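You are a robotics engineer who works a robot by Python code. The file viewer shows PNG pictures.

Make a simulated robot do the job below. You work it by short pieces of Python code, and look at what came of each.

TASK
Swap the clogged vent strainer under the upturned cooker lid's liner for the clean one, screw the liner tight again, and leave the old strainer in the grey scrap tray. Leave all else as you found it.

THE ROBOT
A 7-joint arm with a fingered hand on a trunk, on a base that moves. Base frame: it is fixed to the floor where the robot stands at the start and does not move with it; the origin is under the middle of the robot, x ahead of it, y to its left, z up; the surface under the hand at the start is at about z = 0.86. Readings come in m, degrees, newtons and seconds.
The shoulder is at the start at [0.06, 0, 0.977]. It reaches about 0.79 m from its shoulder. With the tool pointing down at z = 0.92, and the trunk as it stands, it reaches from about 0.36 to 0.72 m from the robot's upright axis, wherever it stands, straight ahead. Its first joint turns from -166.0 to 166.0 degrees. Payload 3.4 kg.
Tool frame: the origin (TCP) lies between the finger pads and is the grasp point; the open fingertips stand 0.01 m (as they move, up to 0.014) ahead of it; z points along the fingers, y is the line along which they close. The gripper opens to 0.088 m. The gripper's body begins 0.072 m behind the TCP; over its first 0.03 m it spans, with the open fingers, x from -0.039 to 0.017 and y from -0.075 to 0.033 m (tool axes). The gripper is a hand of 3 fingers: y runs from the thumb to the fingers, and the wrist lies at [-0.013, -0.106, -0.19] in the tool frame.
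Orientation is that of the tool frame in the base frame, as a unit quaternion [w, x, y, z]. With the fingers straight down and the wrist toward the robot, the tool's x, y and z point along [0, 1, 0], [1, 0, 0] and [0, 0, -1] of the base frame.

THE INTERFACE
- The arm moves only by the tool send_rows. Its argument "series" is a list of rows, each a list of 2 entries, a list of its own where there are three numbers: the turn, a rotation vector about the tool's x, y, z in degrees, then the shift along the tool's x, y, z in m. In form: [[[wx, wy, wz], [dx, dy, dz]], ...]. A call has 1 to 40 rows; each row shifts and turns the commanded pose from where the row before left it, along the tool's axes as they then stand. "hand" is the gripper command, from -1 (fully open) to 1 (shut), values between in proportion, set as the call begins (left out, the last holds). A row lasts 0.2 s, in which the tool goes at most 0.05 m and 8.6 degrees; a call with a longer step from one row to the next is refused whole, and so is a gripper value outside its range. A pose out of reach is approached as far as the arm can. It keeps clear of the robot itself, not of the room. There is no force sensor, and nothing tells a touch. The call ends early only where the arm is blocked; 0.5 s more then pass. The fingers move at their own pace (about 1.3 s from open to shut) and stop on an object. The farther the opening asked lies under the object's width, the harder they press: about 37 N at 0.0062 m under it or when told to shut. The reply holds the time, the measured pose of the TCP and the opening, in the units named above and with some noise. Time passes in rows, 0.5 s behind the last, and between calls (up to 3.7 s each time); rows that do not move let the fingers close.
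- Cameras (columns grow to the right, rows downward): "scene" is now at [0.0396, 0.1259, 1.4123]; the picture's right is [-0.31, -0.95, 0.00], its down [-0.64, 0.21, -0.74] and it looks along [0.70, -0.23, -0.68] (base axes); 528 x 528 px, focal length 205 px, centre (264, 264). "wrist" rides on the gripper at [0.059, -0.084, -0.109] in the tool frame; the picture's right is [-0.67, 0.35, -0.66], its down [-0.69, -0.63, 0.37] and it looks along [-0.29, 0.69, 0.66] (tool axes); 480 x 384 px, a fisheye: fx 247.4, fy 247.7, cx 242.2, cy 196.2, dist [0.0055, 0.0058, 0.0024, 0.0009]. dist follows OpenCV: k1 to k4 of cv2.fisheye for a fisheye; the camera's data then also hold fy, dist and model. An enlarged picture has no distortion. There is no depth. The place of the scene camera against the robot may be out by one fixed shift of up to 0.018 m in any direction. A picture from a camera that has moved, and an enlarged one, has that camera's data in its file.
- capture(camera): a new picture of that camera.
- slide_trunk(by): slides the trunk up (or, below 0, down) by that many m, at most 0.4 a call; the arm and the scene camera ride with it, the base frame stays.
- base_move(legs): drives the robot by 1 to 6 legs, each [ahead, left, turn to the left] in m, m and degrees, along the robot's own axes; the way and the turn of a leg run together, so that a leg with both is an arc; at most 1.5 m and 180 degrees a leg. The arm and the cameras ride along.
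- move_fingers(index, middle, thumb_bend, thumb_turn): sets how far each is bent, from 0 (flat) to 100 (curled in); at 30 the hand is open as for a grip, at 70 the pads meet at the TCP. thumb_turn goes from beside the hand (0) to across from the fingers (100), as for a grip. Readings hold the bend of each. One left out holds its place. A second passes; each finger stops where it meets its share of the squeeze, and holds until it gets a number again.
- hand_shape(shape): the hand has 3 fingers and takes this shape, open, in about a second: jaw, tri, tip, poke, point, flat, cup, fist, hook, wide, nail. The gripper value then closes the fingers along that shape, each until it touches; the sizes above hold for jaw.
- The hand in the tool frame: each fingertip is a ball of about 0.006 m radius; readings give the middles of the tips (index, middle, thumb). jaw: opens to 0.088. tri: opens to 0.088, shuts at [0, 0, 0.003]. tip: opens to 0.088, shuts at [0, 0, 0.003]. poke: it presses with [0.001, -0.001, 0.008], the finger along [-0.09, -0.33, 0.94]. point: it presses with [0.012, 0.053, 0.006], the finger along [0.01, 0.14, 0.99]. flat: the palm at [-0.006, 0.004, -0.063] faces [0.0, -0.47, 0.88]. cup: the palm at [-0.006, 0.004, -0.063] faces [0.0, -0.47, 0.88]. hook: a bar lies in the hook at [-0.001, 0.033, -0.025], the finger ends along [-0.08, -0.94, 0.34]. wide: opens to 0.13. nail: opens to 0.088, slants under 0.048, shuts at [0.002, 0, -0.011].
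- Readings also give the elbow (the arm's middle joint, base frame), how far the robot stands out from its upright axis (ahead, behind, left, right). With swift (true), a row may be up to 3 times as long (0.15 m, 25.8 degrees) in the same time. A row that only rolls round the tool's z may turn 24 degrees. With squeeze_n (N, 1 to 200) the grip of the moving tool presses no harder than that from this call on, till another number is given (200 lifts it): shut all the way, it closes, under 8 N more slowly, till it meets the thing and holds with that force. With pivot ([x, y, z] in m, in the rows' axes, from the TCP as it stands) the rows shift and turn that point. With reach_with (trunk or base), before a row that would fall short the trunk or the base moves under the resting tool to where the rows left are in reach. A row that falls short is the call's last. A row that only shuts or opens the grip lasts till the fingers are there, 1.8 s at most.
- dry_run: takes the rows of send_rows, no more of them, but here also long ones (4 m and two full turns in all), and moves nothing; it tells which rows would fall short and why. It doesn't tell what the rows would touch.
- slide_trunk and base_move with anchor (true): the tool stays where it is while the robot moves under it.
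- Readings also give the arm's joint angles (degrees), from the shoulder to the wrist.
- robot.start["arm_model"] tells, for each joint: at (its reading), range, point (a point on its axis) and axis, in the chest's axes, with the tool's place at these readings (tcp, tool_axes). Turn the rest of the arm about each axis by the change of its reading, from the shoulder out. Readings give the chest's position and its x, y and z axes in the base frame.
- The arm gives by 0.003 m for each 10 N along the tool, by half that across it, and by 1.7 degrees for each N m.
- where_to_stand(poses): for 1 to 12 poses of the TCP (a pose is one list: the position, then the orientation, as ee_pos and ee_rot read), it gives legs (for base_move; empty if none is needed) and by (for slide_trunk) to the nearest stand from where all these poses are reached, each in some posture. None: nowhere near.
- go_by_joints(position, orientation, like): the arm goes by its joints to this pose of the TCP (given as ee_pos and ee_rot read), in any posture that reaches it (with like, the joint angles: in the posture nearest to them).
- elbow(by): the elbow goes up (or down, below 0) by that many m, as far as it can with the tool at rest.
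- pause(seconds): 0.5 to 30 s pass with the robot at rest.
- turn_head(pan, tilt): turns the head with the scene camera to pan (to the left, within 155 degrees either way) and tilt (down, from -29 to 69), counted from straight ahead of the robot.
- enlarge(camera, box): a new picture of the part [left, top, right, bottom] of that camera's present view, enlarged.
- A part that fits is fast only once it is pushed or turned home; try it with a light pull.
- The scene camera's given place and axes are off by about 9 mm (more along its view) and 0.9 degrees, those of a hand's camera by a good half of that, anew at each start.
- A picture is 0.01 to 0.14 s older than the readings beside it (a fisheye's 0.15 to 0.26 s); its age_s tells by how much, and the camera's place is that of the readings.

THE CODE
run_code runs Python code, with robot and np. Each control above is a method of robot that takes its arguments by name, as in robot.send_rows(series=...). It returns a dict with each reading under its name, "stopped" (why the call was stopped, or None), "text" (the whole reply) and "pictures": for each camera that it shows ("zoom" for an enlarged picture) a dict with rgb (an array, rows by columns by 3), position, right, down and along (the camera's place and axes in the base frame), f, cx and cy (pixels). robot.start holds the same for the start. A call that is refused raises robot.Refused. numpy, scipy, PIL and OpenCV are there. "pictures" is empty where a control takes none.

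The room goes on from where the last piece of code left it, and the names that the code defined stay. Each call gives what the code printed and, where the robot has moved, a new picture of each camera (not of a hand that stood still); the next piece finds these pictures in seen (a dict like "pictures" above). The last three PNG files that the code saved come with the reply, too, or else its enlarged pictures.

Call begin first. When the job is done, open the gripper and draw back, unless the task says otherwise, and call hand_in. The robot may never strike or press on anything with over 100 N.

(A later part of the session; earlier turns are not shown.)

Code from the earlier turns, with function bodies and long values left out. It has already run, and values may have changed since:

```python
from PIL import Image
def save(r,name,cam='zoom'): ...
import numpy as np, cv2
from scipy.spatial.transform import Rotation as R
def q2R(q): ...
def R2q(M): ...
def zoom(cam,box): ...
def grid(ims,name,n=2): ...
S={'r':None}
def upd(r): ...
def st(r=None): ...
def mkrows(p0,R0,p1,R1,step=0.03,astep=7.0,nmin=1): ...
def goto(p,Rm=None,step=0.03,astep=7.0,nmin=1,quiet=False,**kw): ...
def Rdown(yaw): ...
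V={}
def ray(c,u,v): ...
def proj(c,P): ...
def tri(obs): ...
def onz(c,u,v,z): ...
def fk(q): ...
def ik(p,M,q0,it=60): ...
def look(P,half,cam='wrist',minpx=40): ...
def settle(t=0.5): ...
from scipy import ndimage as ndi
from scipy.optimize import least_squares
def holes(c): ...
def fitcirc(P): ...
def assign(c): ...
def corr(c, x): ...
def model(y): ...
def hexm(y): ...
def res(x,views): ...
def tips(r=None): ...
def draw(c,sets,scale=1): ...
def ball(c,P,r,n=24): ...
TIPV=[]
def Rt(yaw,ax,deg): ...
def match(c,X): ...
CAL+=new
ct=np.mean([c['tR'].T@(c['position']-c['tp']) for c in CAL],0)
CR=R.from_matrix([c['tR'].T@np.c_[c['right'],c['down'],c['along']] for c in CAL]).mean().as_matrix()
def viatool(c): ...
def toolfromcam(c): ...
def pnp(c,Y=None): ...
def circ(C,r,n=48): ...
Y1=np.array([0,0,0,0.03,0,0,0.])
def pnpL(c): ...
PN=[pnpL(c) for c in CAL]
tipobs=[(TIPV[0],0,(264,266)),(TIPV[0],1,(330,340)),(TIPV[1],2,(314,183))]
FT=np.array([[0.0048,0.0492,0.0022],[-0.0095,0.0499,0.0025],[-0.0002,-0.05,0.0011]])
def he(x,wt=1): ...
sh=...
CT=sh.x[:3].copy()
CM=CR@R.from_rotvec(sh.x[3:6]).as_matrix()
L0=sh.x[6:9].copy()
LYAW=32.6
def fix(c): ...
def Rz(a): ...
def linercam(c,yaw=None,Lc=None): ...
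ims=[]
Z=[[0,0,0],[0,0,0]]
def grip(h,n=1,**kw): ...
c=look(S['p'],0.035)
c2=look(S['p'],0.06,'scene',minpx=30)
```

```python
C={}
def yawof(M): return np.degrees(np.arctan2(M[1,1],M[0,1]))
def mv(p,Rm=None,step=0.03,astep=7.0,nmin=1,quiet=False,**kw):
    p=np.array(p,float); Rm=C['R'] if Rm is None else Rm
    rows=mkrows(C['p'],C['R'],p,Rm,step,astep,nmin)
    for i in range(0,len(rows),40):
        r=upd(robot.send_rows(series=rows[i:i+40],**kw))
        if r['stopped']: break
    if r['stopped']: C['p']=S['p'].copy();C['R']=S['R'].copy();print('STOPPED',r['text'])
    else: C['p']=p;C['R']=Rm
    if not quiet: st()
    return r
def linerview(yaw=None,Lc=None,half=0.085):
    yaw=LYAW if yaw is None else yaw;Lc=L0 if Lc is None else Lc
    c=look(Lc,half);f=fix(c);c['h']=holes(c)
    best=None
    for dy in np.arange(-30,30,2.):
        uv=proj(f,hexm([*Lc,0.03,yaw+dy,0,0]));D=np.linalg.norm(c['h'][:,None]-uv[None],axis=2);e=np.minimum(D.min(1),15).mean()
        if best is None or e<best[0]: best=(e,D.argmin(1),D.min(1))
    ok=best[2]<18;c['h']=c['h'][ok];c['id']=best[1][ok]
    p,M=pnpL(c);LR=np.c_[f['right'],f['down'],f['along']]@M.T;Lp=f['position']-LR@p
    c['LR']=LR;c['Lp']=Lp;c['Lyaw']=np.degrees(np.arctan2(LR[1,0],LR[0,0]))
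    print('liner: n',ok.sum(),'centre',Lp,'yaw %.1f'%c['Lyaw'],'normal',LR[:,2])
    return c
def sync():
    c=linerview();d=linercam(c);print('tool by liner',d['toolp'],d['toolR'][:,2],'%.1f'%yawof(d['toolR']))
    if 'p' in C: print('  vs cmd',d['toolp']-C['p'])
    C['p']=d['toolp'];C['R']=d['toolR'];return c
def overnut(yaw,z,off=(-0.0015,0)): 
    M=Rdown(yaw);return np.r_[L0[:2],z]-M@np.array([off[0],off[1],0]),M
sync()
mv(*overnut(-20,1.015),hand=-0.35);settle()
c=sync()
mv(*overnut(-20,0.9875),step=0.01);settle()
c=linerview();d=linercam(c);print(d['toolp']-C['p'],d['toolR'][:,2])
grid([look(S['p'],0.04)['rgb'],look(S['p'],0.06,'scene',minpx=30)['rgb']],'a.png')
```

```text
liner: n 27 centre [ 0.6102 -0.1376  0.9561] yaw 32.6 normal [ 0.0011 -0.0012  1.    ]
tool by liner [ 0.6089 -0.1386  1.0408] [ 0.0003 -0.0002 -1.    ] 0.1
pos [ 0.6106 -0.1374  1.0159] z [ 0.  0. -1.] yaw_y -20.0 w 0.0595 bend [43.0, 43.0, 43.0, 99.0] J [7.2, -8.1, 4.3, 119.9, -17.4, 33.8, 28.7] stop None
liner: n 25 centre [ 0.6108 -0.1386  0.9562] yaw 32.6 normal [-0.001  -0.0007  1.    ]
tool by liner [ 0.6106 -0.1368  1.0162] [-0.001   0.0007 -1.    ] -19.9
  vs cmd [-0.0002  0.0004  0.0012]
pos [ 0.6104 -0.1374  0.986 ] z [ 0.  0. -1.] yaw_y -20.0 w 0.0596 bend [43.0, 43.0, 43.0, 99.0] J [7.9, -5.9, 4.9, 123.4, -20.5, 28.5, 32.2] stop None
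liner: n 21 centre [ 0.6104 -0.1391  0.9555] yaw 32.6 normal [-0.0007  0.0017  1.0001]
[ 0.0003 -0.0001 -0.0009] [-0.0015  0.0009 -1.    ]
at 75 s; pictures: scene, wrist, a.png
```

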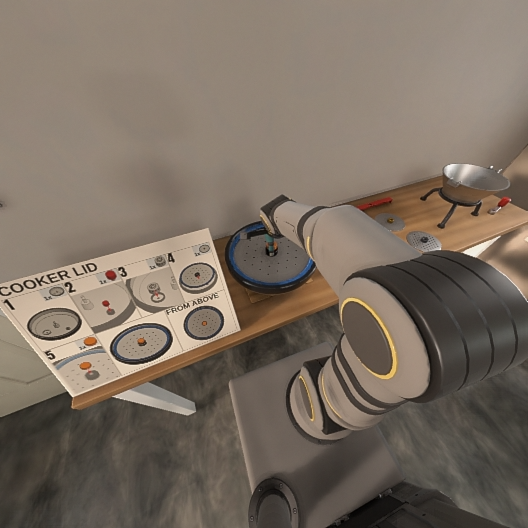

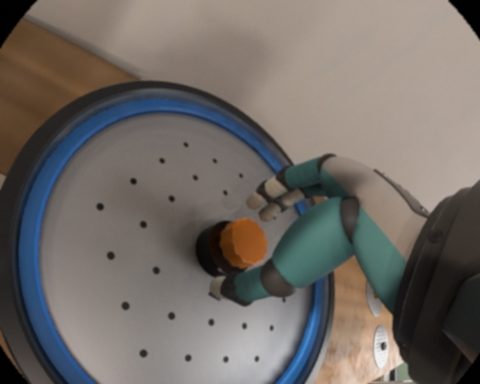

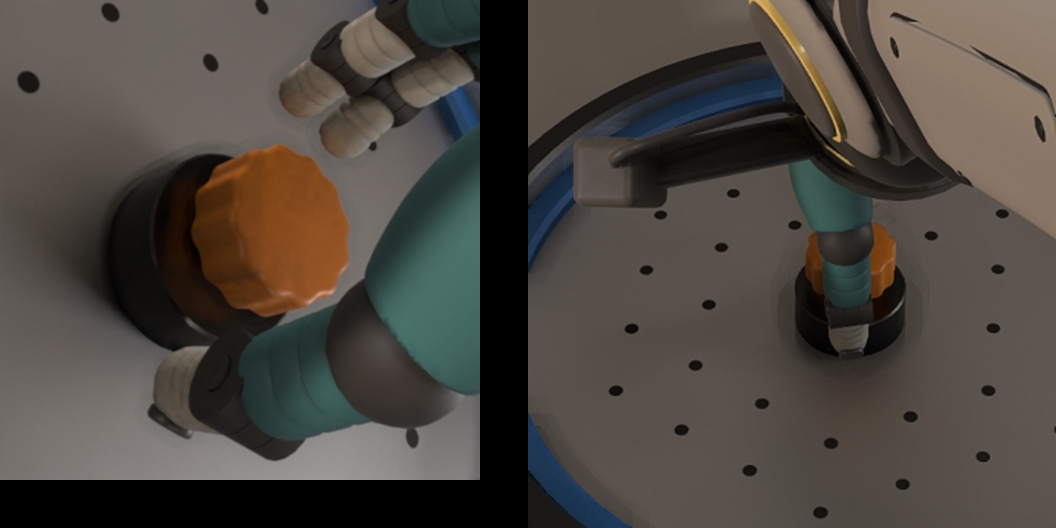

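```python
V['nut0']=linercam(c);V['nut0z']=look(S['p'],0.04)
mv(*overnut(-20,0.988),quiet=True)
grip(1.0)
a=look(S['p'],0.04)
def turn(deg,dz=0,astep=6.0,centre=None,**kw):
    # turn about the vertical through the stud, deg>0 anticlockwise from above
    cen=L0 if centre is None else centre
    n=int(np.ceil(abs(deg)/astep));rows=[];p,M=C['p'].copy(),C['R'].copy()
    for i in range(n):
        Q=Rz(deg/n);p2=cen+Q@(p-cen)+[0,0,dz/n];M2=Q@M
        rows+=mkrows(p,M,p2,M2,1,90);p,M=p2,M2
    r=upd(robot.send_rows(series=rows,**kw))
    if r['stopped']: print('STOPPED',r['text']);C['p']=S['p'].copy();C['R']=S['R'].copy()
    else: C['p']=p;C['R']=M
    print('cmd yaw %.1f'%yawof(C['R']),end=' ');st();print('   tips',r['fingertips']);return r
turn(25,astep=3)
b=look(S['p'],0.04);c=linerview()
grid([a['rgb'],b['rgb']],'a.png')
```

```text
w 0.0182 [62.0, 61.0, 58.0, 100.0] [[0.0013, 0.015, 0.0023], [-0.0089, 0.0156, 0.0042], [0.0017, -0.019, 0.0017]]
cmd yaw 5.0 pos [ 0.6106 -0.138   0.9864] z [ 0.003  0.    -1.   ] yaw_y 5.0 w 0.0161 bend [64.0, 62.0, 57.0, 100.0] J [0.6, -5.0, -10.4, 122.5, 19.1, 27.7, -30.4] stop None
   tips [[0.0056, 0.0129, 0.0037], [-0.0114, 0.0141, 0.0035], [0.0002, -0.0189, 0.0021]]
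liner: n 23 centre [ 0.6098 -0.1429  0.956 ] yaw 32.7 normal [-0.0002  0.0002  1.    ]
at 81 s; pictures: scene, wrist, a.png
```

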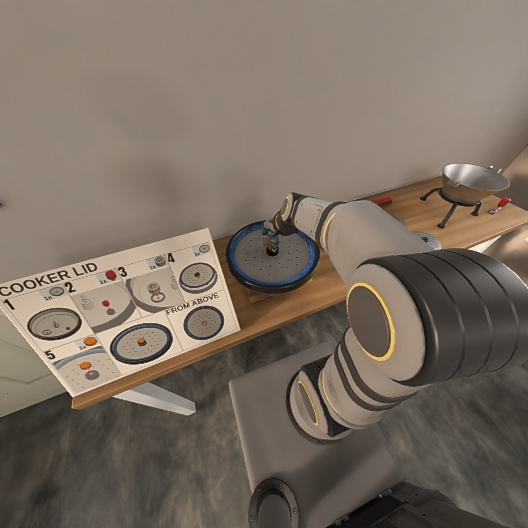

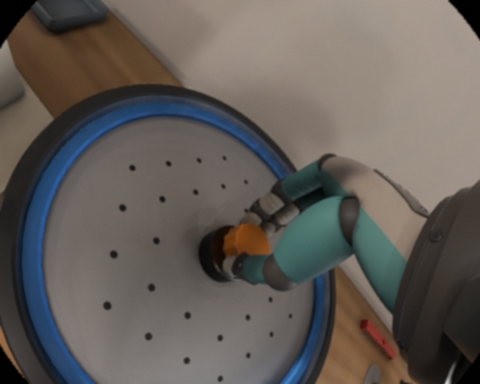

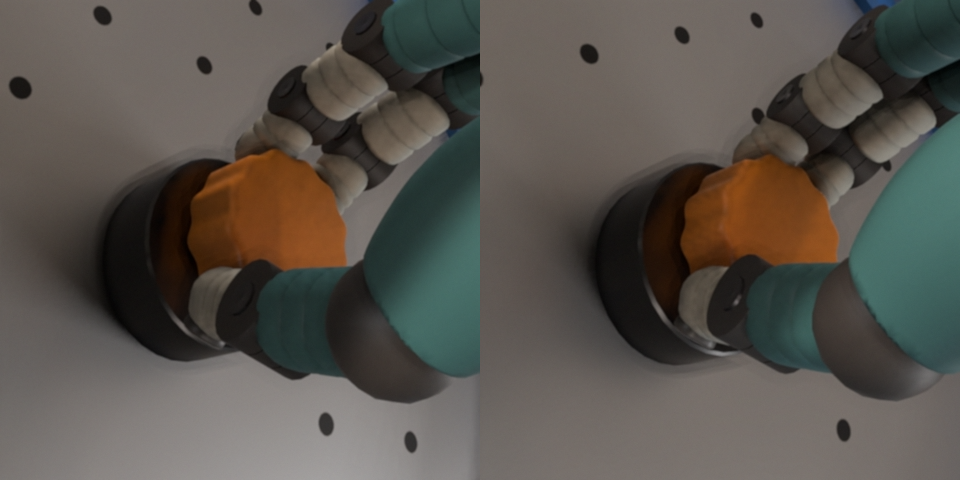

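```python
Lc=c['Lp'].copy()
f=fix(b);T=np.array(S['r']['fingertips'])@f['toolR'].T+f['toolp']
im=draw(f,[(np.vstack([ball(f,t,0.006) for t in T]),'lime'),(proj(f,circ(Lc+[0,0,0.034],0.016)),'red'),(proj(f,circ(Lc+[0,0,0.023],0.016)),'yellow'),(proj(f,circ(Lc+[0,0,0.016],0.02)),'cyan')],2)
sc=look(S['p'],0.05,'scene',minpx=22)
grid([im,cv2.resize(sc['rgb'],(960,960))],'a.png')
print(f['toolR'].T@(Lc-f['toolp']))
```

```text
[-0.0051 -0.0017  0.0304]
at 81 s; pictures: a.png
```

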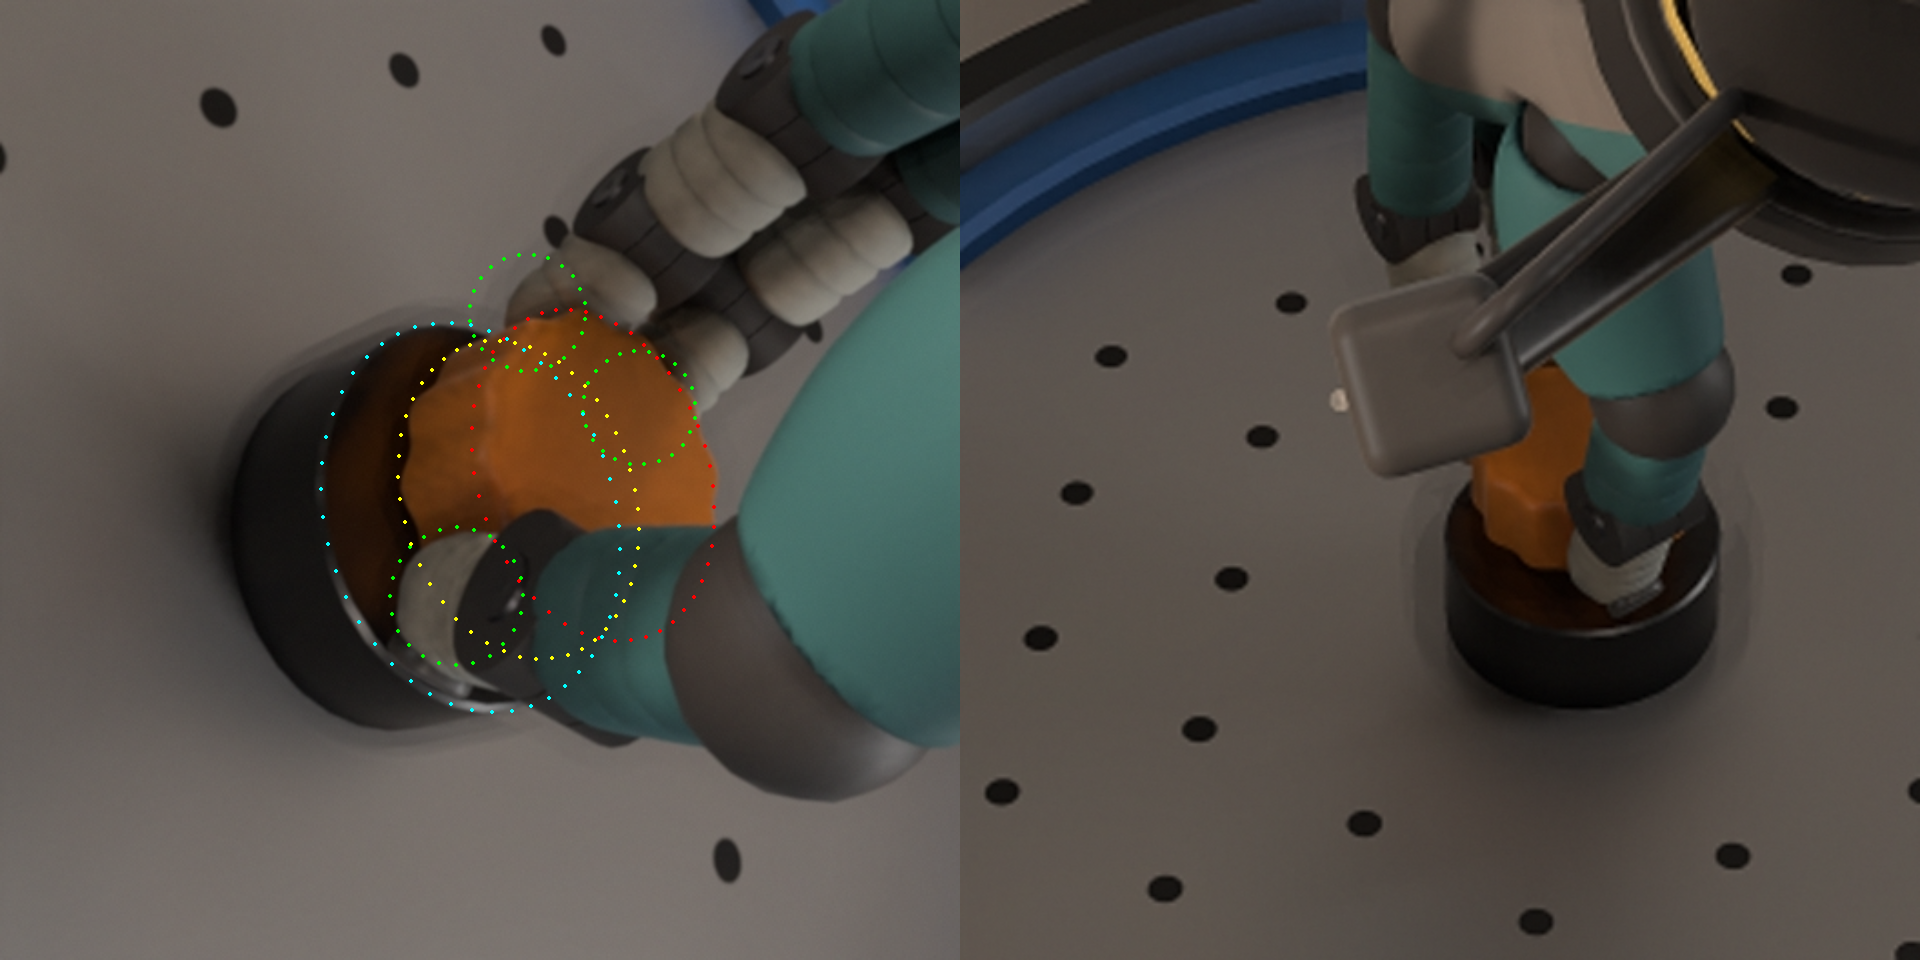

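```python
L00=L0.copy()
def lrel(c):
    p,M=pnpL(c);LRt=CM@M.T;return CT-LRt@p
print(lrel(c))
ims=[]
for k in range(2):
    cen=C['p']+C['R']@lrel(c)
    turn(45,dz=0.0003,astep=4,centre=cen)
    ims.append(look(S['p'],0.04)['rgb']);c=linerview(Lc=Lc);Lc=c['Lp'];print('liner in tool',lrel(c))
grid(ims,'a.png')
```

```text
[-0.0051 -0.0017  0.0304]
cmd yaw 50.0 pos [ 0.6056 -0.1379  0.9869] z [-0.001  0.004 -1.   ] yaw_y 50.0 w 0.0154 bend [65.0, 61.0, 58.0, 100.0] J [4.2, 7.8, -17.7, 108.4, 44.6, 59.7, -93.2] stop None
   tips [[0.0058, 0.0113, 0.0032], [-0.0111, 0.0153, 0.0041], [0.0007, -0.0172, 0.0025]]
liner: n 24 centre [ 0.609  -0.1411  0.9561] yaw 32.9 normal [0.0007 0.0007 1.    ]
liner in tool [-0.0054 -0.0005  0.0304]
cmd yaw 95.0 pos [ 0.6039 -0.1356  0.989 ] z [ 0.006  0.008 -1.   ] yaw_y 95.3 w 0.0002 bend [71.0, 69.0, 72.0, 97.0] J [6.8, 24.8, -16.0, 85.7, 39.4, 90.6, -124.6] stop None
   tips [[0.0045, 0.0025, 0.0027], [-0.0098, 0.0057, 0.0042], [0.01, 0.0028, -0.0019]]
liner: n 16 centre [ 0.6129 -0.1445  0.9607] yaw 32.9 normal [ 0.0308 -0.0356  0.9989]
liner in tool [-0.008  -0.0096  0.0287]
at 87 s; pictures: scene, wrist, a.png
```

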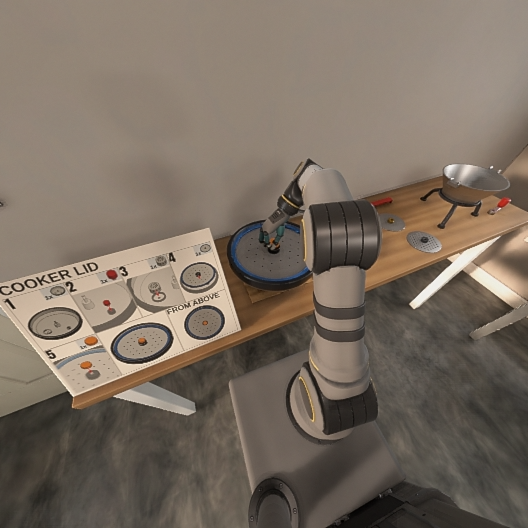

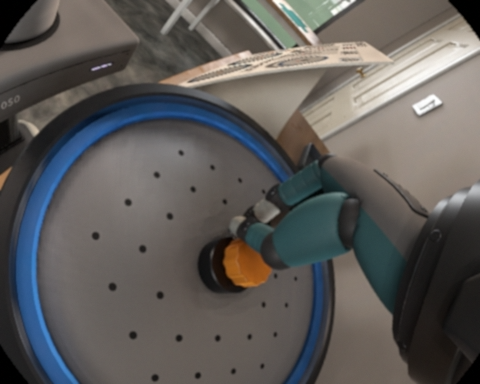

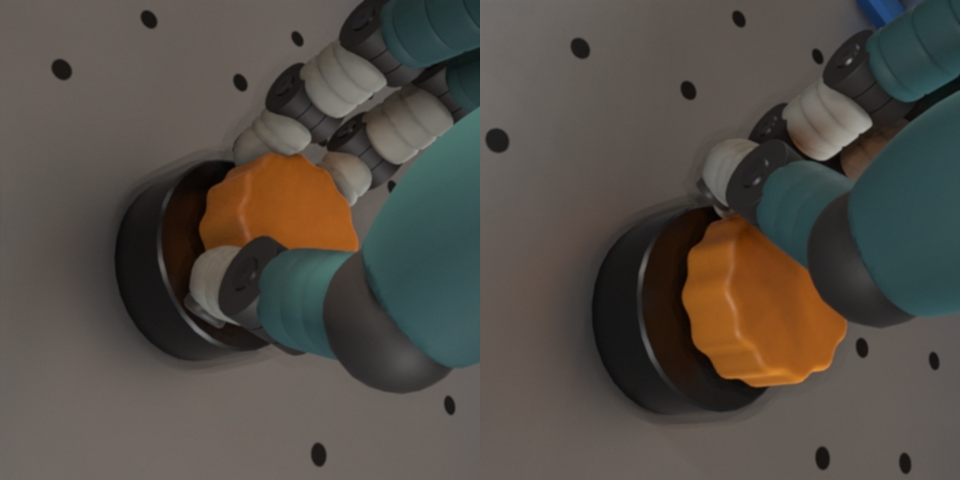

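```python
mv(C['p']+C['R']@[0.010,0.012,0],step=0.003)
mv(C['p']+[0,0,0.035],step=0.01)
grip(-0.35);settle()
c=linerview(Lc=L00);Lc=c['Lp']
upd(robot.turn_head(pan=-12,tilt=50))
sc=look(L00-[0,0,0.03],0.17,'scene')
grid([c['rgb'],sc['rgb']],'a.png')
```

```text
pos [ 0.593  -0.1301  0.9859] z [ 0.004  0.004 -1.   ] yaw_y 95.2 w 0.0002 bend [73.0, 73.0, 80.0, 95.0] J [5.8, 21.8, -15.8, 90.3, 38.7, 88.6, -124.5] stop None
pos [ 0.5924 -0.1318  1.0213] z [ 0.002  0.    -1.   ] yaw_y 94.7 w 0.0002 bend [73.0, 77.0, 80.0, 95.0] J [6.1, 20.0, -15.8, 86.0, 38.0, 93.1, -120.7] stop None
w 0.0587 [43.0, 43.0, 44.0, 99.0] [[0.0049, 0.0365, 0.0038], [-0.0085, 0.0345, 0.0035], [-0.0003, -0.0366, 0.0028]]
liner: n 27 centre [ 0.6095 -0.1404  0.956 ] yaw 32.3 normal [-0.0018  0.0003  1.    ]
at 93 s; pictures: scene, wrist, a.png
```

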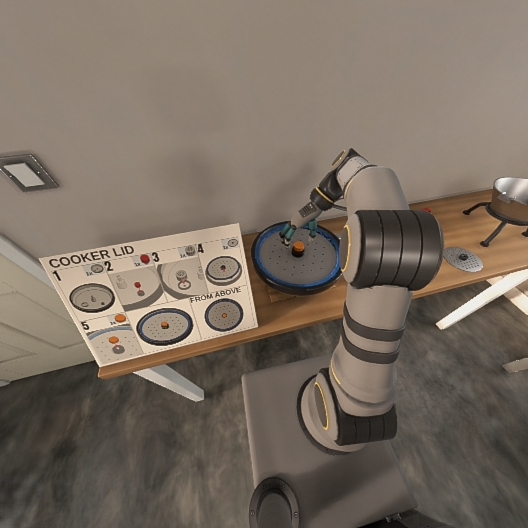

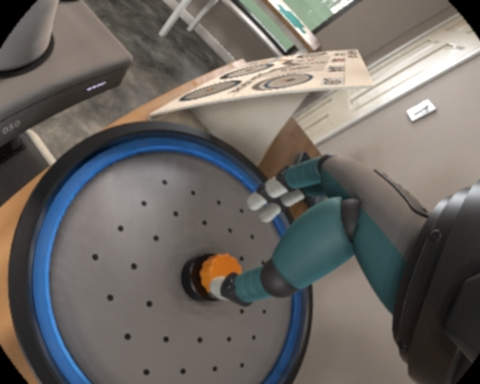

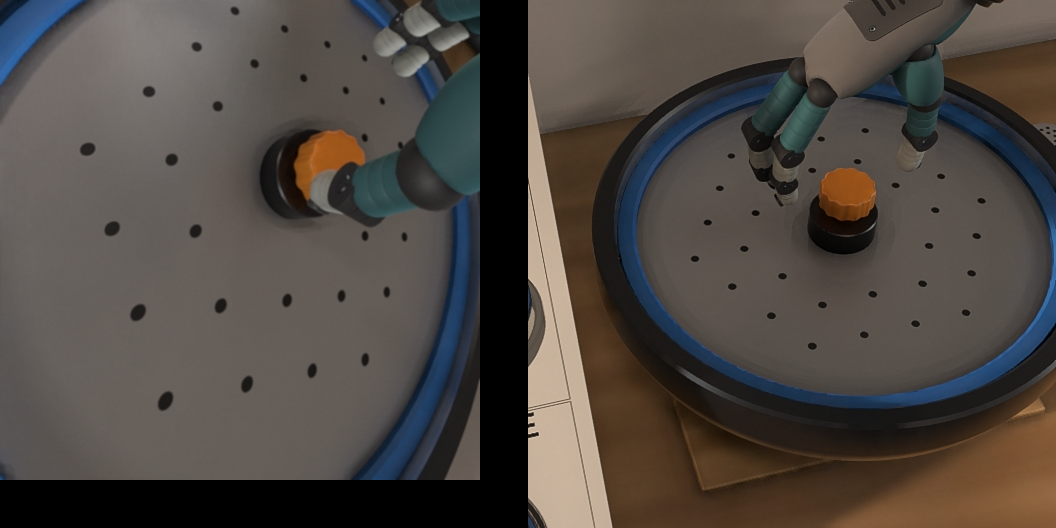

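```python
L0=Lc.copy()
mv(*overnut(40,1.03,(0,0)))
for shp in ['tri','tip','jaw']:
    r=upd(robot.hand_shape(shape=shp));print(shp,r['gripper_width'],r['fingertips'])
    grip(0.3);grip(-0.35)
def orange(c):
    im=c['rgb'].astype(float);r,g,b=im[...,0],im[...,1],im[...,2]
    m=(r>1.35*g)&(r>2.2*b)&(r>75)
    L,n=ndi.label(m);k=np.argmax(np.bincount(L.ravel())[1:])+1
    return ndi.binary_fill_holes(L==k)
def nutpoly(c,cen,zt,ph,r0=0.0153,dr=0.0008,h=0.011,ss=1):
    t=np.linspace(0,2*np.pi,144,endpoint=False);rr=r0+dr*np.cos(12*(t-np.radians(ph)))
    return [proj(c,np.c_[cen[0]+rr*np.cos(t),cen[1]+rr*np.sin(t),np.full(144,z)]) for z in (zt,zt-h)]
def nutmask(c,*a,**k):
    A,B=nutpoly(c,*a,**k);m=np.zeros((960,960),np.uint8);f=lambda P:np.round((P*2-0.5)*16).astype(np.int32)
    cv2.fillPoly(m,[f(A)],255,shift=4);cv2.fillPoly(m,[f(B)],255,shift=4)
    for i in range(144): cv2.fillConvexPoly(m,f(np.array([A[i],A[i-1],B[i-1],B[i]])),255,shift=4)
    return cv2.resize(m,(480,480),interpolation=cv2.INTER_AREA)/255.
def zoomrel(cl,z):
    # the zoom z taken from the same pose as the liner view cl
    d=dict(z)
    for k in ['position','right','down','along','toolp','toolR']: d[k]=cl[k]
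    return d
from scipy.optimize import minimize
def fitnut(cz,cen,z0,free=False,**kw):
    m=orange(cz).astype(float)
    best=min((np.abs(nutmask(cz,cen,z,ph,**kw)-m).sum(),z,ph) for z in z0+np.arange(-0.002,0.0101,0.001) for ph in np.arange(0,30,5))
    if free:
        f=lambda x:np.abs(nutmask(cz,cen,x[0]/1e3,x[1]*5,r0=x[2]/1e3,dr=x[3]/1e3,h=x[4]/1e3)-m).sum();x0=np.array([best[1]*1e3,best[2]/5,15.3,0.8,11])
    else:
        f=lambda x:np.abs(nutmask(cz,cen,x[0]/1e3,x[1]*5,**kw)-m).sum();x0=np.array([best[1]*1e3,best[2]/5])
    s=minimize(f,x0,method='Nelder-Mead',options=dict(initial_simplex=np.vstack([x0,x0+0.5*np.eye(len(x0))]),xatol=0.02,fatol=1))
    print('nut top over liner %.2f mm, phase %.1f'%(s.x[0]-cen[2]*1e3,(s.x[1]*5)%30),s.x[2:],'err',round(s.fun));return s.x
x=fitnut(zoomrel(V['nut0'],V['nut0z']),L00,L00[2]+0.033,free=True)
for i in [8,10,11]: fitnut(linercam(CAL[i],Lc=L00),L00,L00[2]+0.033,free=True)
c=sync();z=look(L0+[0,0,0.03],0.03);fitnut(zoomrel(linercam(c),z),L0,L0[2]+0.033,free=True)
grid([z['rgb'],np.dstack([orange(z)*255]*3).astype(np.uint8)],'a.png')
```

```text
pos [ 0.6101 -0.1411  1.0284] z [ 0.004 -0.002 -1.   ] yaw_y 39.7 w 0.059 bend [43.0, 43.0, 44.0, 99.0] J [1.5, 2.1, -18.8, 106.8, 39.1, 57.2, -77.7] stop None
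tri 0.0861 [[0.0068, 0.0487, 0.0022], [-0.0074, 0.0489, 0.0031], [-0.0004, -0.0488, 0.0028]]
w 0.0322 [57.0, 56.0, 54.0, 100.0] [[0.007, 0.0198, 0.0029], [-0.0067, 0.0204, 0.003], [-0.0005, -0.0238, 0.0015]]
w 0.0576 [43.0, 43.0, 45.0, 99.0] [[0.0065, 0.0355, 0.0034], [-0.0067, 0.0345, 0.0028], [-0.0004, -0.037, 0.0023]]
tip 0.0831 [[0.0005, 0.049, 0.0019], [-0.0083, -0.003, -0.0348], [0.0003, -0.0502, 0.0007]]
w 0.0273 [57.0, 93.0, 59.0, 100.0] [[-0.0002, 0.0201, 0.0034], [-0.007, -0.0037, -0.0401], [0.0004, -0.0205, 0.0022]]
w 0.0604 [42.0, 93.0, 44.0, 100.0] [[-0.0005, 0.0361, 0.0038], [-0.0075, -0.0019, -0.0398], [0.0003, -0.0365, 0.0017]]
jaw 0.0798 [[0.0049, 0.0456, 0.003], [-0.0095, 0.0425, 0.0033], [-0.0004, -0.0495, 0.0011]]
w 0.0284 [57.0, 56.0, 57.0, 100.0] [[0.0053, 0.021, 0.0031], [-0.0099, 0.0213, 0.0034], [0.0004, -0.0225, 0.0023]]
w 0.0601 [43.0, 43.0, 43.0, 99.0] [[0.0052, 0.0365, 0.0034], [-0.0082, 0.0346, 0.0031], [-0.0011, -0.0361, 0.003]]
nut top over liner 34.50 mm, phase 16.6 [15.3453  0.4679  6.9964] err 2357
nut top over liner 34.89 mm, phase 19.0 [15.1782  0.5016 11.5598] err 111
nut top over liner 34.96 mm, phase 18.4 [15.0855  0.5066 11.6193] err 117
nut top over liner 34.80 mm, phase 19.3 [15.1451  0.4497 11.6298] err 118
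liner: n 26 centre [ 0.61   -0.1411  0.9563] yaw 32.4 normal [-0.0001  0.0024  1.    ]
tool by liner [ 0.6098 -0.1403  1.028 ] [ 0.0018 -0.0013 -1.    ] 39.9
  vs cmd [ 0.0003  0.0001 -0.002 ]
nut top over liner 34.93 mm, phase 1.5 [15.3908  0.5162 11.3287] err 1122
at 106 s; pictures: scene, wrist, a.png
```

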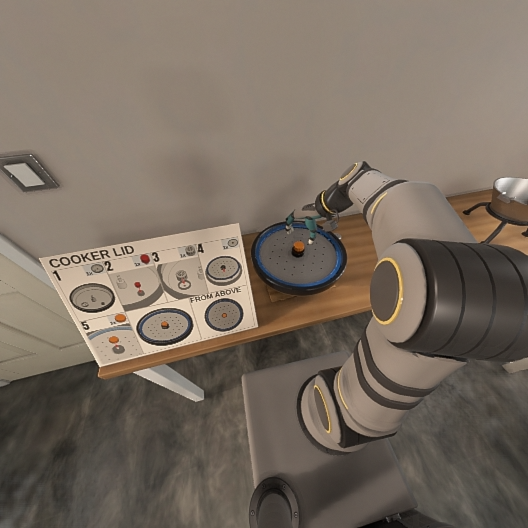

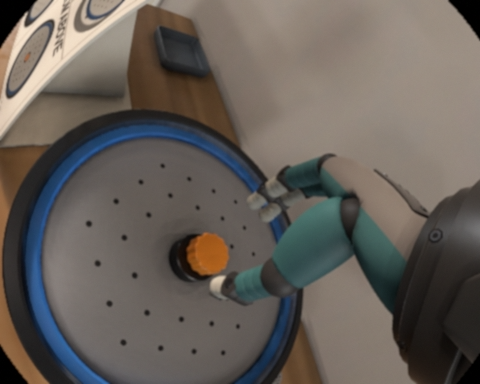

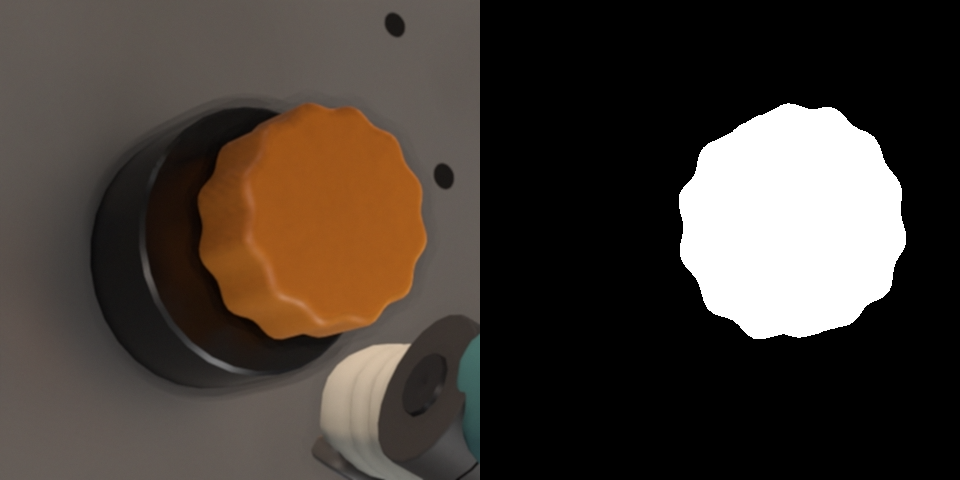

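```python
upd(robot.hand_shape(shape='tri'));grip(-0.3)
def approach(yaw,z=0.988,zpre=None):
    global L0
    mv(*overnut(yaw,zpre or z+0.0,(0,0)),quiet=True,astep=8)
    c=linerview();t=lrel(c)
    return c,t
def centre_on(ztarget,tol=0.0004,n=3,off=(0,0)):
    # bring the liner's axis to tool x,y=off and the liner ztarget ahead of the TCP
    global L0
    for i in range(n):
        c=linerview();t=lrel(c);p,M=pnpL(c);nz=(CM@M.T)[:,2]
        e=t-np.array([off[0],off[1],ztarget]);print('   rel',t,'tilt',nz[:2])
        L0=c['Lp']
        if np.abs(e).max()<tol or i==n-1: return c
        mv(C['p']+C['R']@e,step=0.008,quiet=True)
mv(*overnut(-20,1.005,(0,0)));c=centre_on(0.032)
grip(0.5,squeeze_n=20)
ims=[look(S['p'],0.04)['rgb']];c=linerview();print(lrel(c))
for k in range(2):
    turn(30,dz=0.0001,astep=4,centre=C['p'].copy())
    ims.append(look(S['p'],0.04)['rgb']);c=linerview();print('liner in tool',lrel(c))
grid(ims,'a.png',3)
```

```text
w 0.0567 [44.0, 44.0, 45.0, 99.0] [[0.0069, 0.0351, 0.0041], [-0.0073, 0.0348, 0.003], [0.0003, -0.0342, 0.0026]]
pos [ 0.6111 -0.1436  1.0038] z [-0.003 -0.002 -1.   ] yaw_y -20.2 w 0.0576 bend [44.0, 44.0, 44.0, 99.0] J [8.3, -7.3, 4.5, 121.0, -17.9, 31.8, 28.9] stop None
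liner: n 23 centre [ 0.6099 -0.1417  0.9549] yaw 32.3 normal [0.0006 0.0008 1.0001]
   rel [ 0.0007 -0.0015  0.0495] tilt [-0.0011 -0.0014]
liner: n 21 centre [ 0.6102 -0.1411  0.9546] yaw 32.3 normal [0.001  0.0014 1.    ]
   rel [-0.0003  0.0013  0.0332] tilt [-0.0011 -0.0016]
liner: n 21 centre [ 0.6101 -0.1417  0.9559] yaw 32.5 normal [0.0015 0.001  1.    ]
   rel [-0.0007  0.0014  0.0307] tilt [-0.0008 -0.0016]
w 0.0228 [60.0, 61.0, 60.0, 100.0] [[0.007, 0.016, 0.0036], [-0.0079, 0.016, 0.0036], [-0.0006, -0.0189, 0.0015]]
liner: n 23 centre [ 0.6094 -0.1408  0.9574] yaw 32.5 normal [0.0006 0.0012 0.9999]
[0.     0.     0.0292]
cmd yaw 10.0 pos [ 0.6096 -0.1415  0.9851] z [-0.001 -0.002 -1.   ] yaw_y 9.8 w 0.0208 bend [60.0, 61.0, 58.0, 100.0] J [0.4, -4.0, -12.6, 121.4, 25.8, 30.4, -42.0] stop None
   tips [[0.007, 0.0161, 0.0036], [-0.0082, 0.0158, 0.003], [0.0004, -0.0201, 0.0013]]
liner: n 23 centre [ 0.6098 -0.1414  0.9564] yaw 32.4 normal [-0.001   0.0015  1.0001]
liner in tool [ 0.     -0.0004  0.0297]
cmd yaw 40.0 pos [ 0.6094 -0.1411  0.9853] z [ 0.001 -0.003 -1.   ] yaw_y 39.8 w 0.0226 bend [60.0, 61.0, 58.0, 100.0] J [3.3, 4.7, -17.2, 111.9, 43.4, 51.8, -84.3] stop None
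   tips [[0.0085, 0.0172, 0.0026], [-0.0082, 0.0158, 0.003], [0.0004, -0.0201, 0.0013]]
liner: n 23 centre [ 0.6094 -0.1419  0.9558] yaw 32.6 normal [-0.0008  0.0014  1.    ]
liner in tool [ 0.     -0.0004  0.0301]
at 119 s; pictures: scene, wrist, a.png
```

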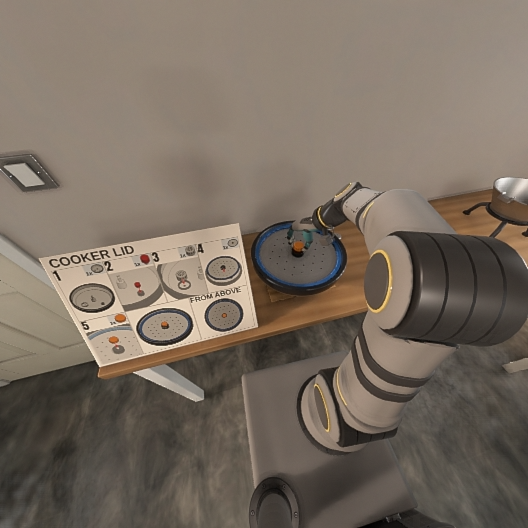

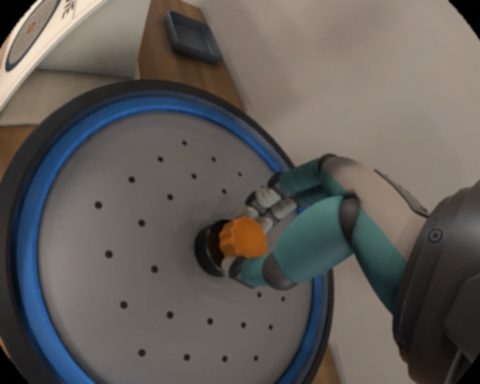

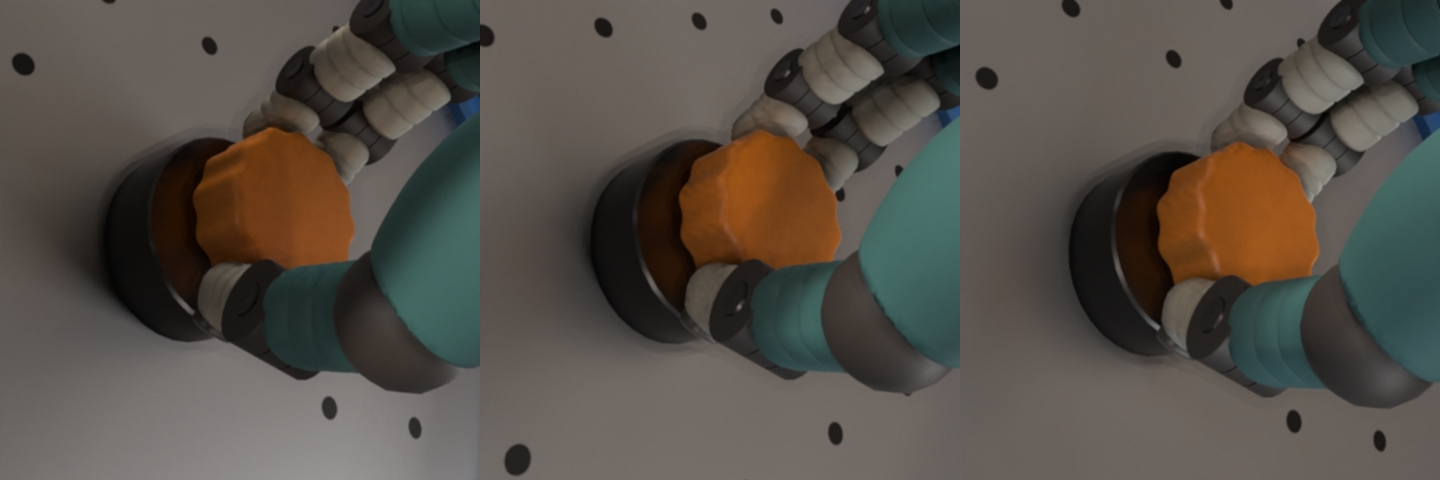

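```python
TOT=72+60
def nutcheck():
    c=linerview();cl=linercam(c,yaw=c['Lyaw'],Lc=c['Lp']);z=look(c['Lp']+[0,0,0.03],0.03)
    return c,z,zoomrel(cl,z)
turn(70,dz=0.0005,astep=5,centre=C['p'].copy());TOT+=70
c=linerview();print(lrel(c));a=look(S['p'],0.04)
mv(C['p']+[0,0,0.004],step=0.001)
c=linerview();print(lrel(c));b=look(S['p'],0.04)
grid([a['rgb'],b['rgb']],'a.png')
```

```text
cmd yaw 110.0 pos [ 0.6091 -0.1417  0.9859] z [-0.004 -0.001 -1.   ] yaw_y 109.9 w 0.022 bend [59.0, 60.0, 58.0, 100.0] J [8.6, 31.2, -11.8, 76.1, 33.7, 98.5, -132.6] stop None
   tips [[0.0077, 0.017, 0.0043], [-0.0085, 0.0157, 0.0033], [-0.0004, -0.0201, 0.0029]]
liner: n 22 centre [ 0.6099 -0.1418  0.9564] yaw 32.5 normal [-0.0012 -0.0005  1.    ]
[ 0.     -0.0001  0.0301]
pos [ 0.6096 -0.1397  0.9882] z [-0.004 -0.003 -1.   ] yaw_y 109.9 w 0.0224 bend [59.0, 60.0, 59.0, 100.0] J [8.7, 31.0, -11.7, 75.9, 33.7, 98.7, -132.4] stop None
liner: n 23 centre [ 0.6098 -0.1409  0.9559] yaw 32.3 normal [-0.002  0.002  1.   ]
[0.0003 0.0002 0.0322]
at 125 s; pictures: scene, wrist, a.png
```

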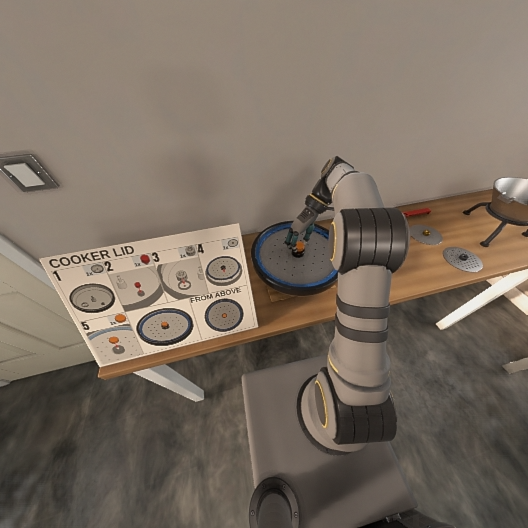

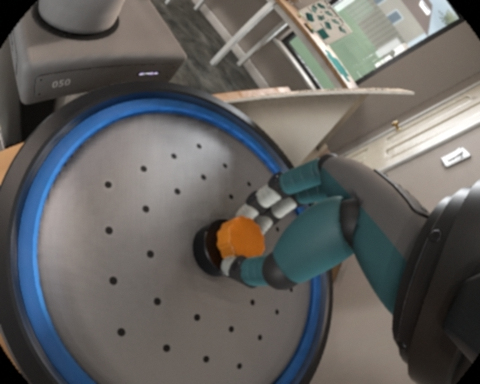

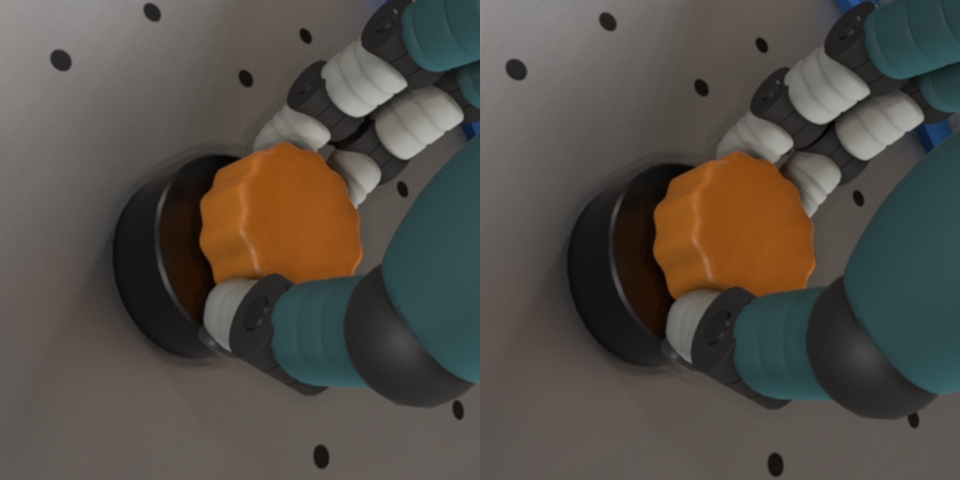

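```python
def nutdir(c):
    m=orange(c);ys,xs=np.nonzero(m)
    return np.array([(xs.min()-c['cx'])/c['f'],(xs.max()-c['cx'])/c['f'],(ys.min()-c['cy'])/c['f']])*0.16*1000
print(nutdir(a),nutdir(b))
mv(C['p']+[0,0,0.004],step=0.001)
c=linerview();print(lrel(c));b2=look(S['p'],0.04);print(nutdir(b2))
grid([b['rgb'],b2['rgb']],'a.png')
```

```text
[-15.1422  16.2266  12.6637] [-16.3801  14.8752  12.888 ]
pos [ 0.6103 -0.1417  0.9913] z [-0.004 -0.003 -1.   ] yaw_y 109.9 w 0.0234 bend [59.0, 60.0, 58.0, 100.0] J [8.8, 31.0, -11.6, 75.2, 33.7, 99.4, -132.0] stop None
liner: n 22 centre [ 0.6096 -0.1419  0.9554] yaw 32.4 normal [0.     0.0004 1.    ]
[0.0007 0.0004 0.0363]
[-19.0859  11.7542  13.6744]
at 126 s; pictures: scene, wrist, a.png
```

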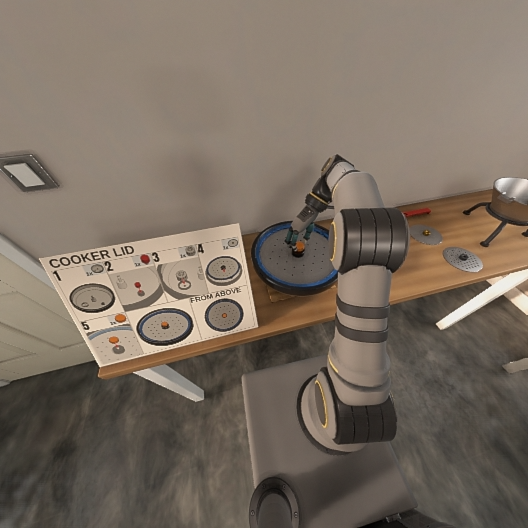

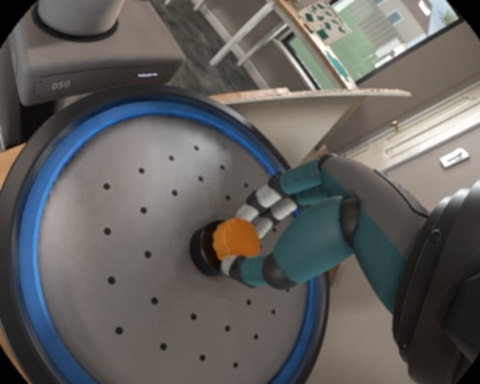

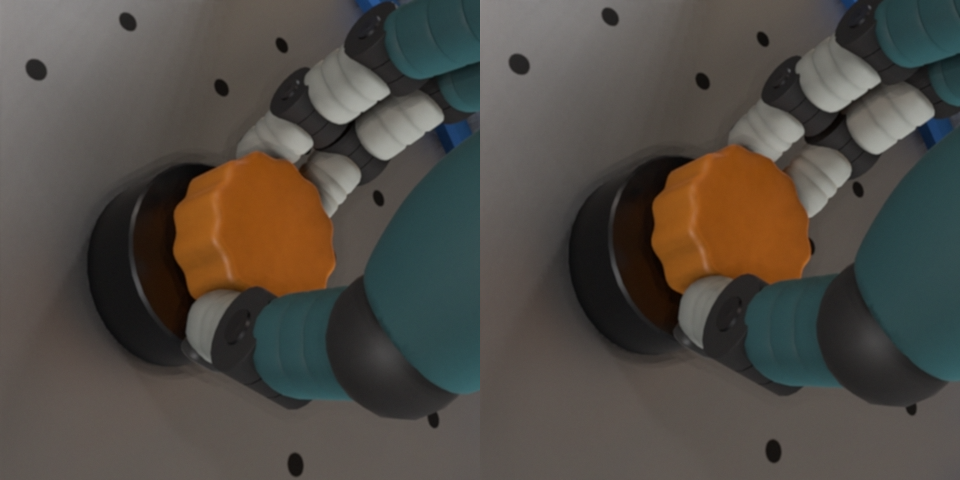

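```python
NK=dict(r0=0.0152,dr=0.0005,h=0.0116)
def measure_nut():
    c,z,cz=nutcheck();x=fitnut(cz,c['Lp'],c['Lp'][2]+0.034,**NK);return c,z
grip(-0.3)
mv(*overnut(40,1.025,(0,0)),astep=8,quiet=True);settle()
c,z=measure_nut()
for i in [8,10,11]: fitnut(linercam(CAL[i],Lc=L00),L00,L00[2]+0.033,**NK)
Image.fromarray(z['rgb']).save('a.png')
```

```text
w 0.0562 [44.0, 44.0, 45.0, 100.0] [[0.0067, 0.0354, 0.0037], [-0.007, 0.0341, 0.0031], [0.0007, -0.0342, 0.0027]]
liner: n 25 centre [ 0.6101 -0.1405  0.9549] yaw 32.5 normal [0.0008 0.0012 1.    ]
nut top over liner 35.53 mm, phase 4.7 [] err 1123
nut top over liner 34.98 mm, phase 18.2 [] err 112
nut top over liner 34.89 mm, phase 19.1 [] err 124
nut top over liner 34.83 mm, phase 17.8 [] err 116
at 131 s; pictures: scene, wrist, a.png
```

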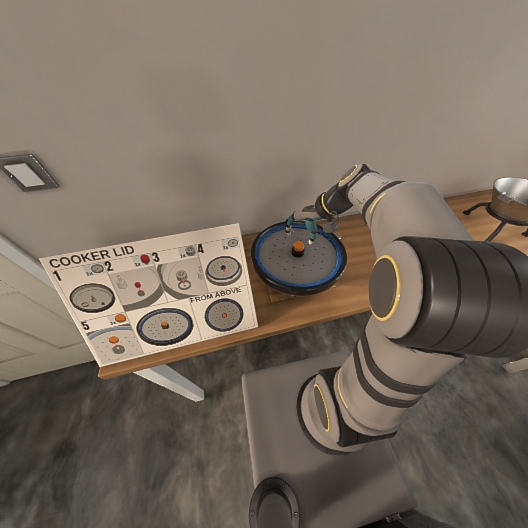

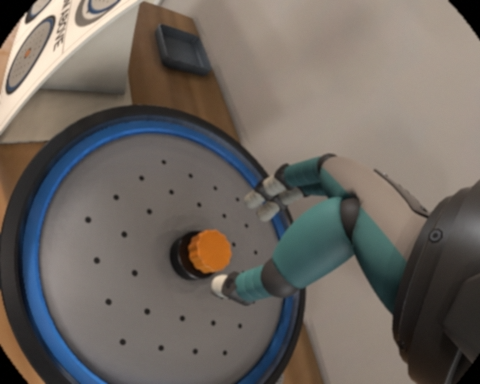

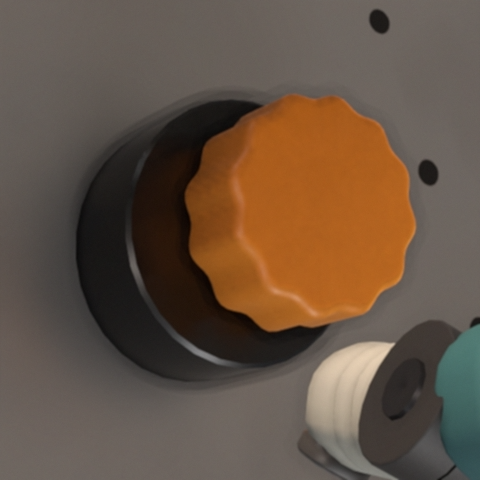

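```python
TOT=196
import io,contextlib
def quiet(f,*a,**k):
    with contextlib.redirect_stdout(io.StringIO()): return f(*a,**k)
def stroke_off(zrel=0.0315):
    global L0,TOT
    quiet(mv,*overnut(-20,1.003,(0,0)),astep=8)
    c=quiet(centre_on,zrel,tol=0.0008,n=2);print('start',lrel(c))
    quiet(grip,0.52,squeeze_n=20)
    quiet(turn,130,dz=0.0005,astep=6,centre=C['p'].copy());TOT+=130
    c=linerview();t0=lrel(c);a=look(S['p'],0.04)
    quiet(mv,C['p']+[0,0,0.006],step=0.002)
    c=quiet(linerview);t1=lrel(c);b=look(S['p'],0.04)
    d=nutdir(b)-nutdir(a);print('TOT',TOT,'rel',t0,t1,'nut shift in hand',d,'w',S['r']['gripper_width'])
    return a,b,d,t1-t0
for k in range(2):
    a,b,d,dt=stroke_off()
    if abs(d[0])<1.2: print('maybe free');break
    quiet(grip,-0.3)
grid([a['rgb'],b['rgb']],'a.png')
```

```text
start [-0.0001 -0.0001  0.032 ]
liner: n 23 centre [ 0.6109 -0.1409  0.9566] yaw 32.8 normal [0.0012 0.0001 1.    ]
TOT 326 rel [-0.0014  0.0007  0.0314] [-0.0015  0.0007  0.0337] nut shift in hand [-1.4517 -1.6453  0.8718] w 0.0216
start [ 0.0001 -0.0008  0.0327]
liner: n 22 centre [ 0.611  -0.1424  0.9553] yaw 32.9 normal [ 0.0008 -0.0011  1.    ]
TOT 456 rel [0.001  0.0009 0.0314] [0.0008 0.0012 0.033 ] nut shift in hand [-1.2905 -1.1498  0.5415] w 0.0218
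at 158 s; pictures: scene, wrist, a.png
```

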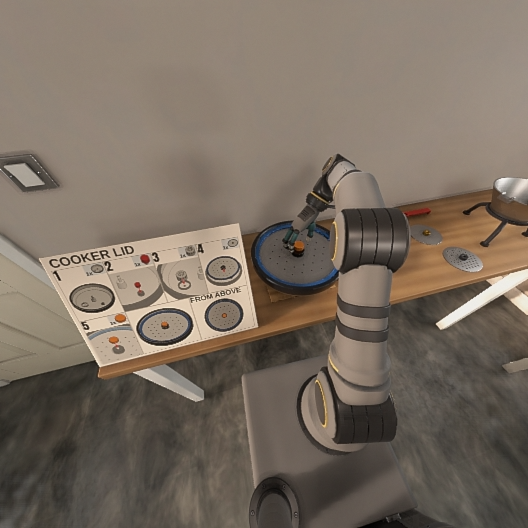

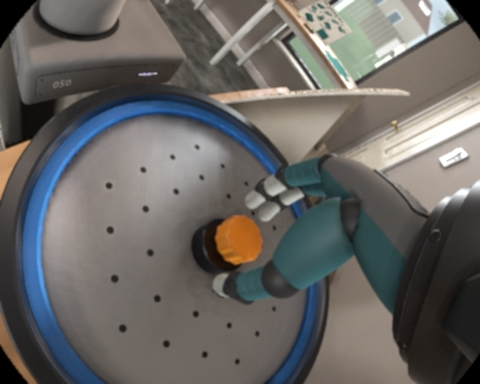

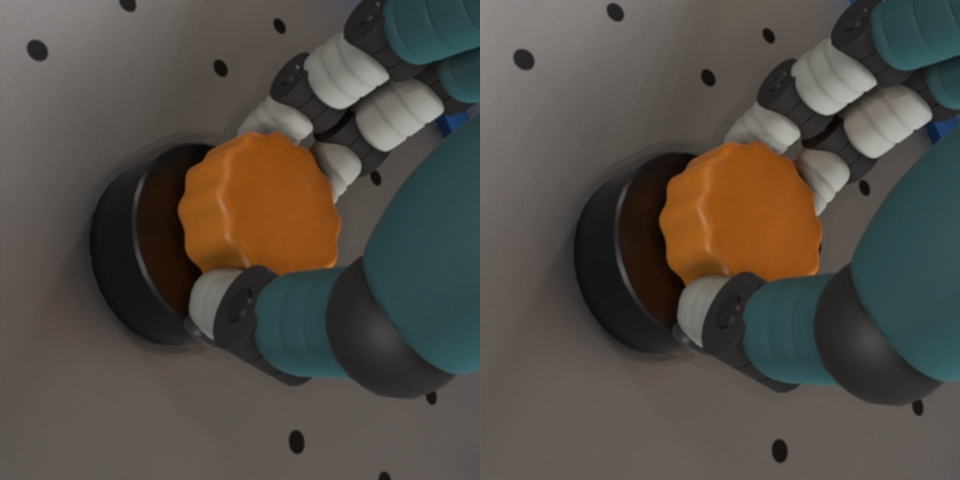

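```python
mv(*overnut(40,1.025,(0,0)),astep=8,quiet=True);settle()
c,z=measure_nut()
for k in range(3):
    a,b,d,dt=stroke_off(0.0325)
    if abs(d[0])<0.35*dt[2]*1000: print('maybe free');break
    quiet(grip,-0.3)
grid([a['rgb'],b['rgb']],'a.png')
```

```text
liner: n 26 centre [ 0.611  -0.1415  0.9561] yaw 32.8 normal [-0.0008  0.0024  1.0001]
nut top over liner 36.51 mm, phase 20.8 [] err 1031
start [-0.0006 -0.0007  0.0343]
liner: n 23 centre [ 0.6101 -0.1412  0.956 ] yaw 33.1 normal [0.0001 0.0003 1.    ]
TOT 586 rel [-0.0012  0.0005  0.0338] [-0.0012  0.0007  0.0369] nut shift in hand [-1.929  -2.1829  0.8264] w 0.0217
start [-0.0006  0.0002  0.0346]
liner: n 22 centre [ 0.6108 -0.1409  0.9557] yaw 33.1 normal [-0.0011 -0.0034  1.    ]
TOT 716 rel [0.0002 0.0012 0.0338] [0.0003 0.0015 0.0354] nut shift in hand [-0.9845 -1.0329  0.1558] w 0.0226
start [ 0.0004 -0.0007  0.0349]
liner: n 22 centre [ 0.6113 -0.1417  0.955 ] yaw 32.8 normal [-0.0019  0.      1.    ]
TOT 846 rel [-0.0004  0.0005  0.0333] [-0.0001  0.0014  0.0352] nut shift in hand [-1.0704 -1.3235 -0.2786] w 0.0223
at 203 s; pictures: scene, wrist, a.png
```

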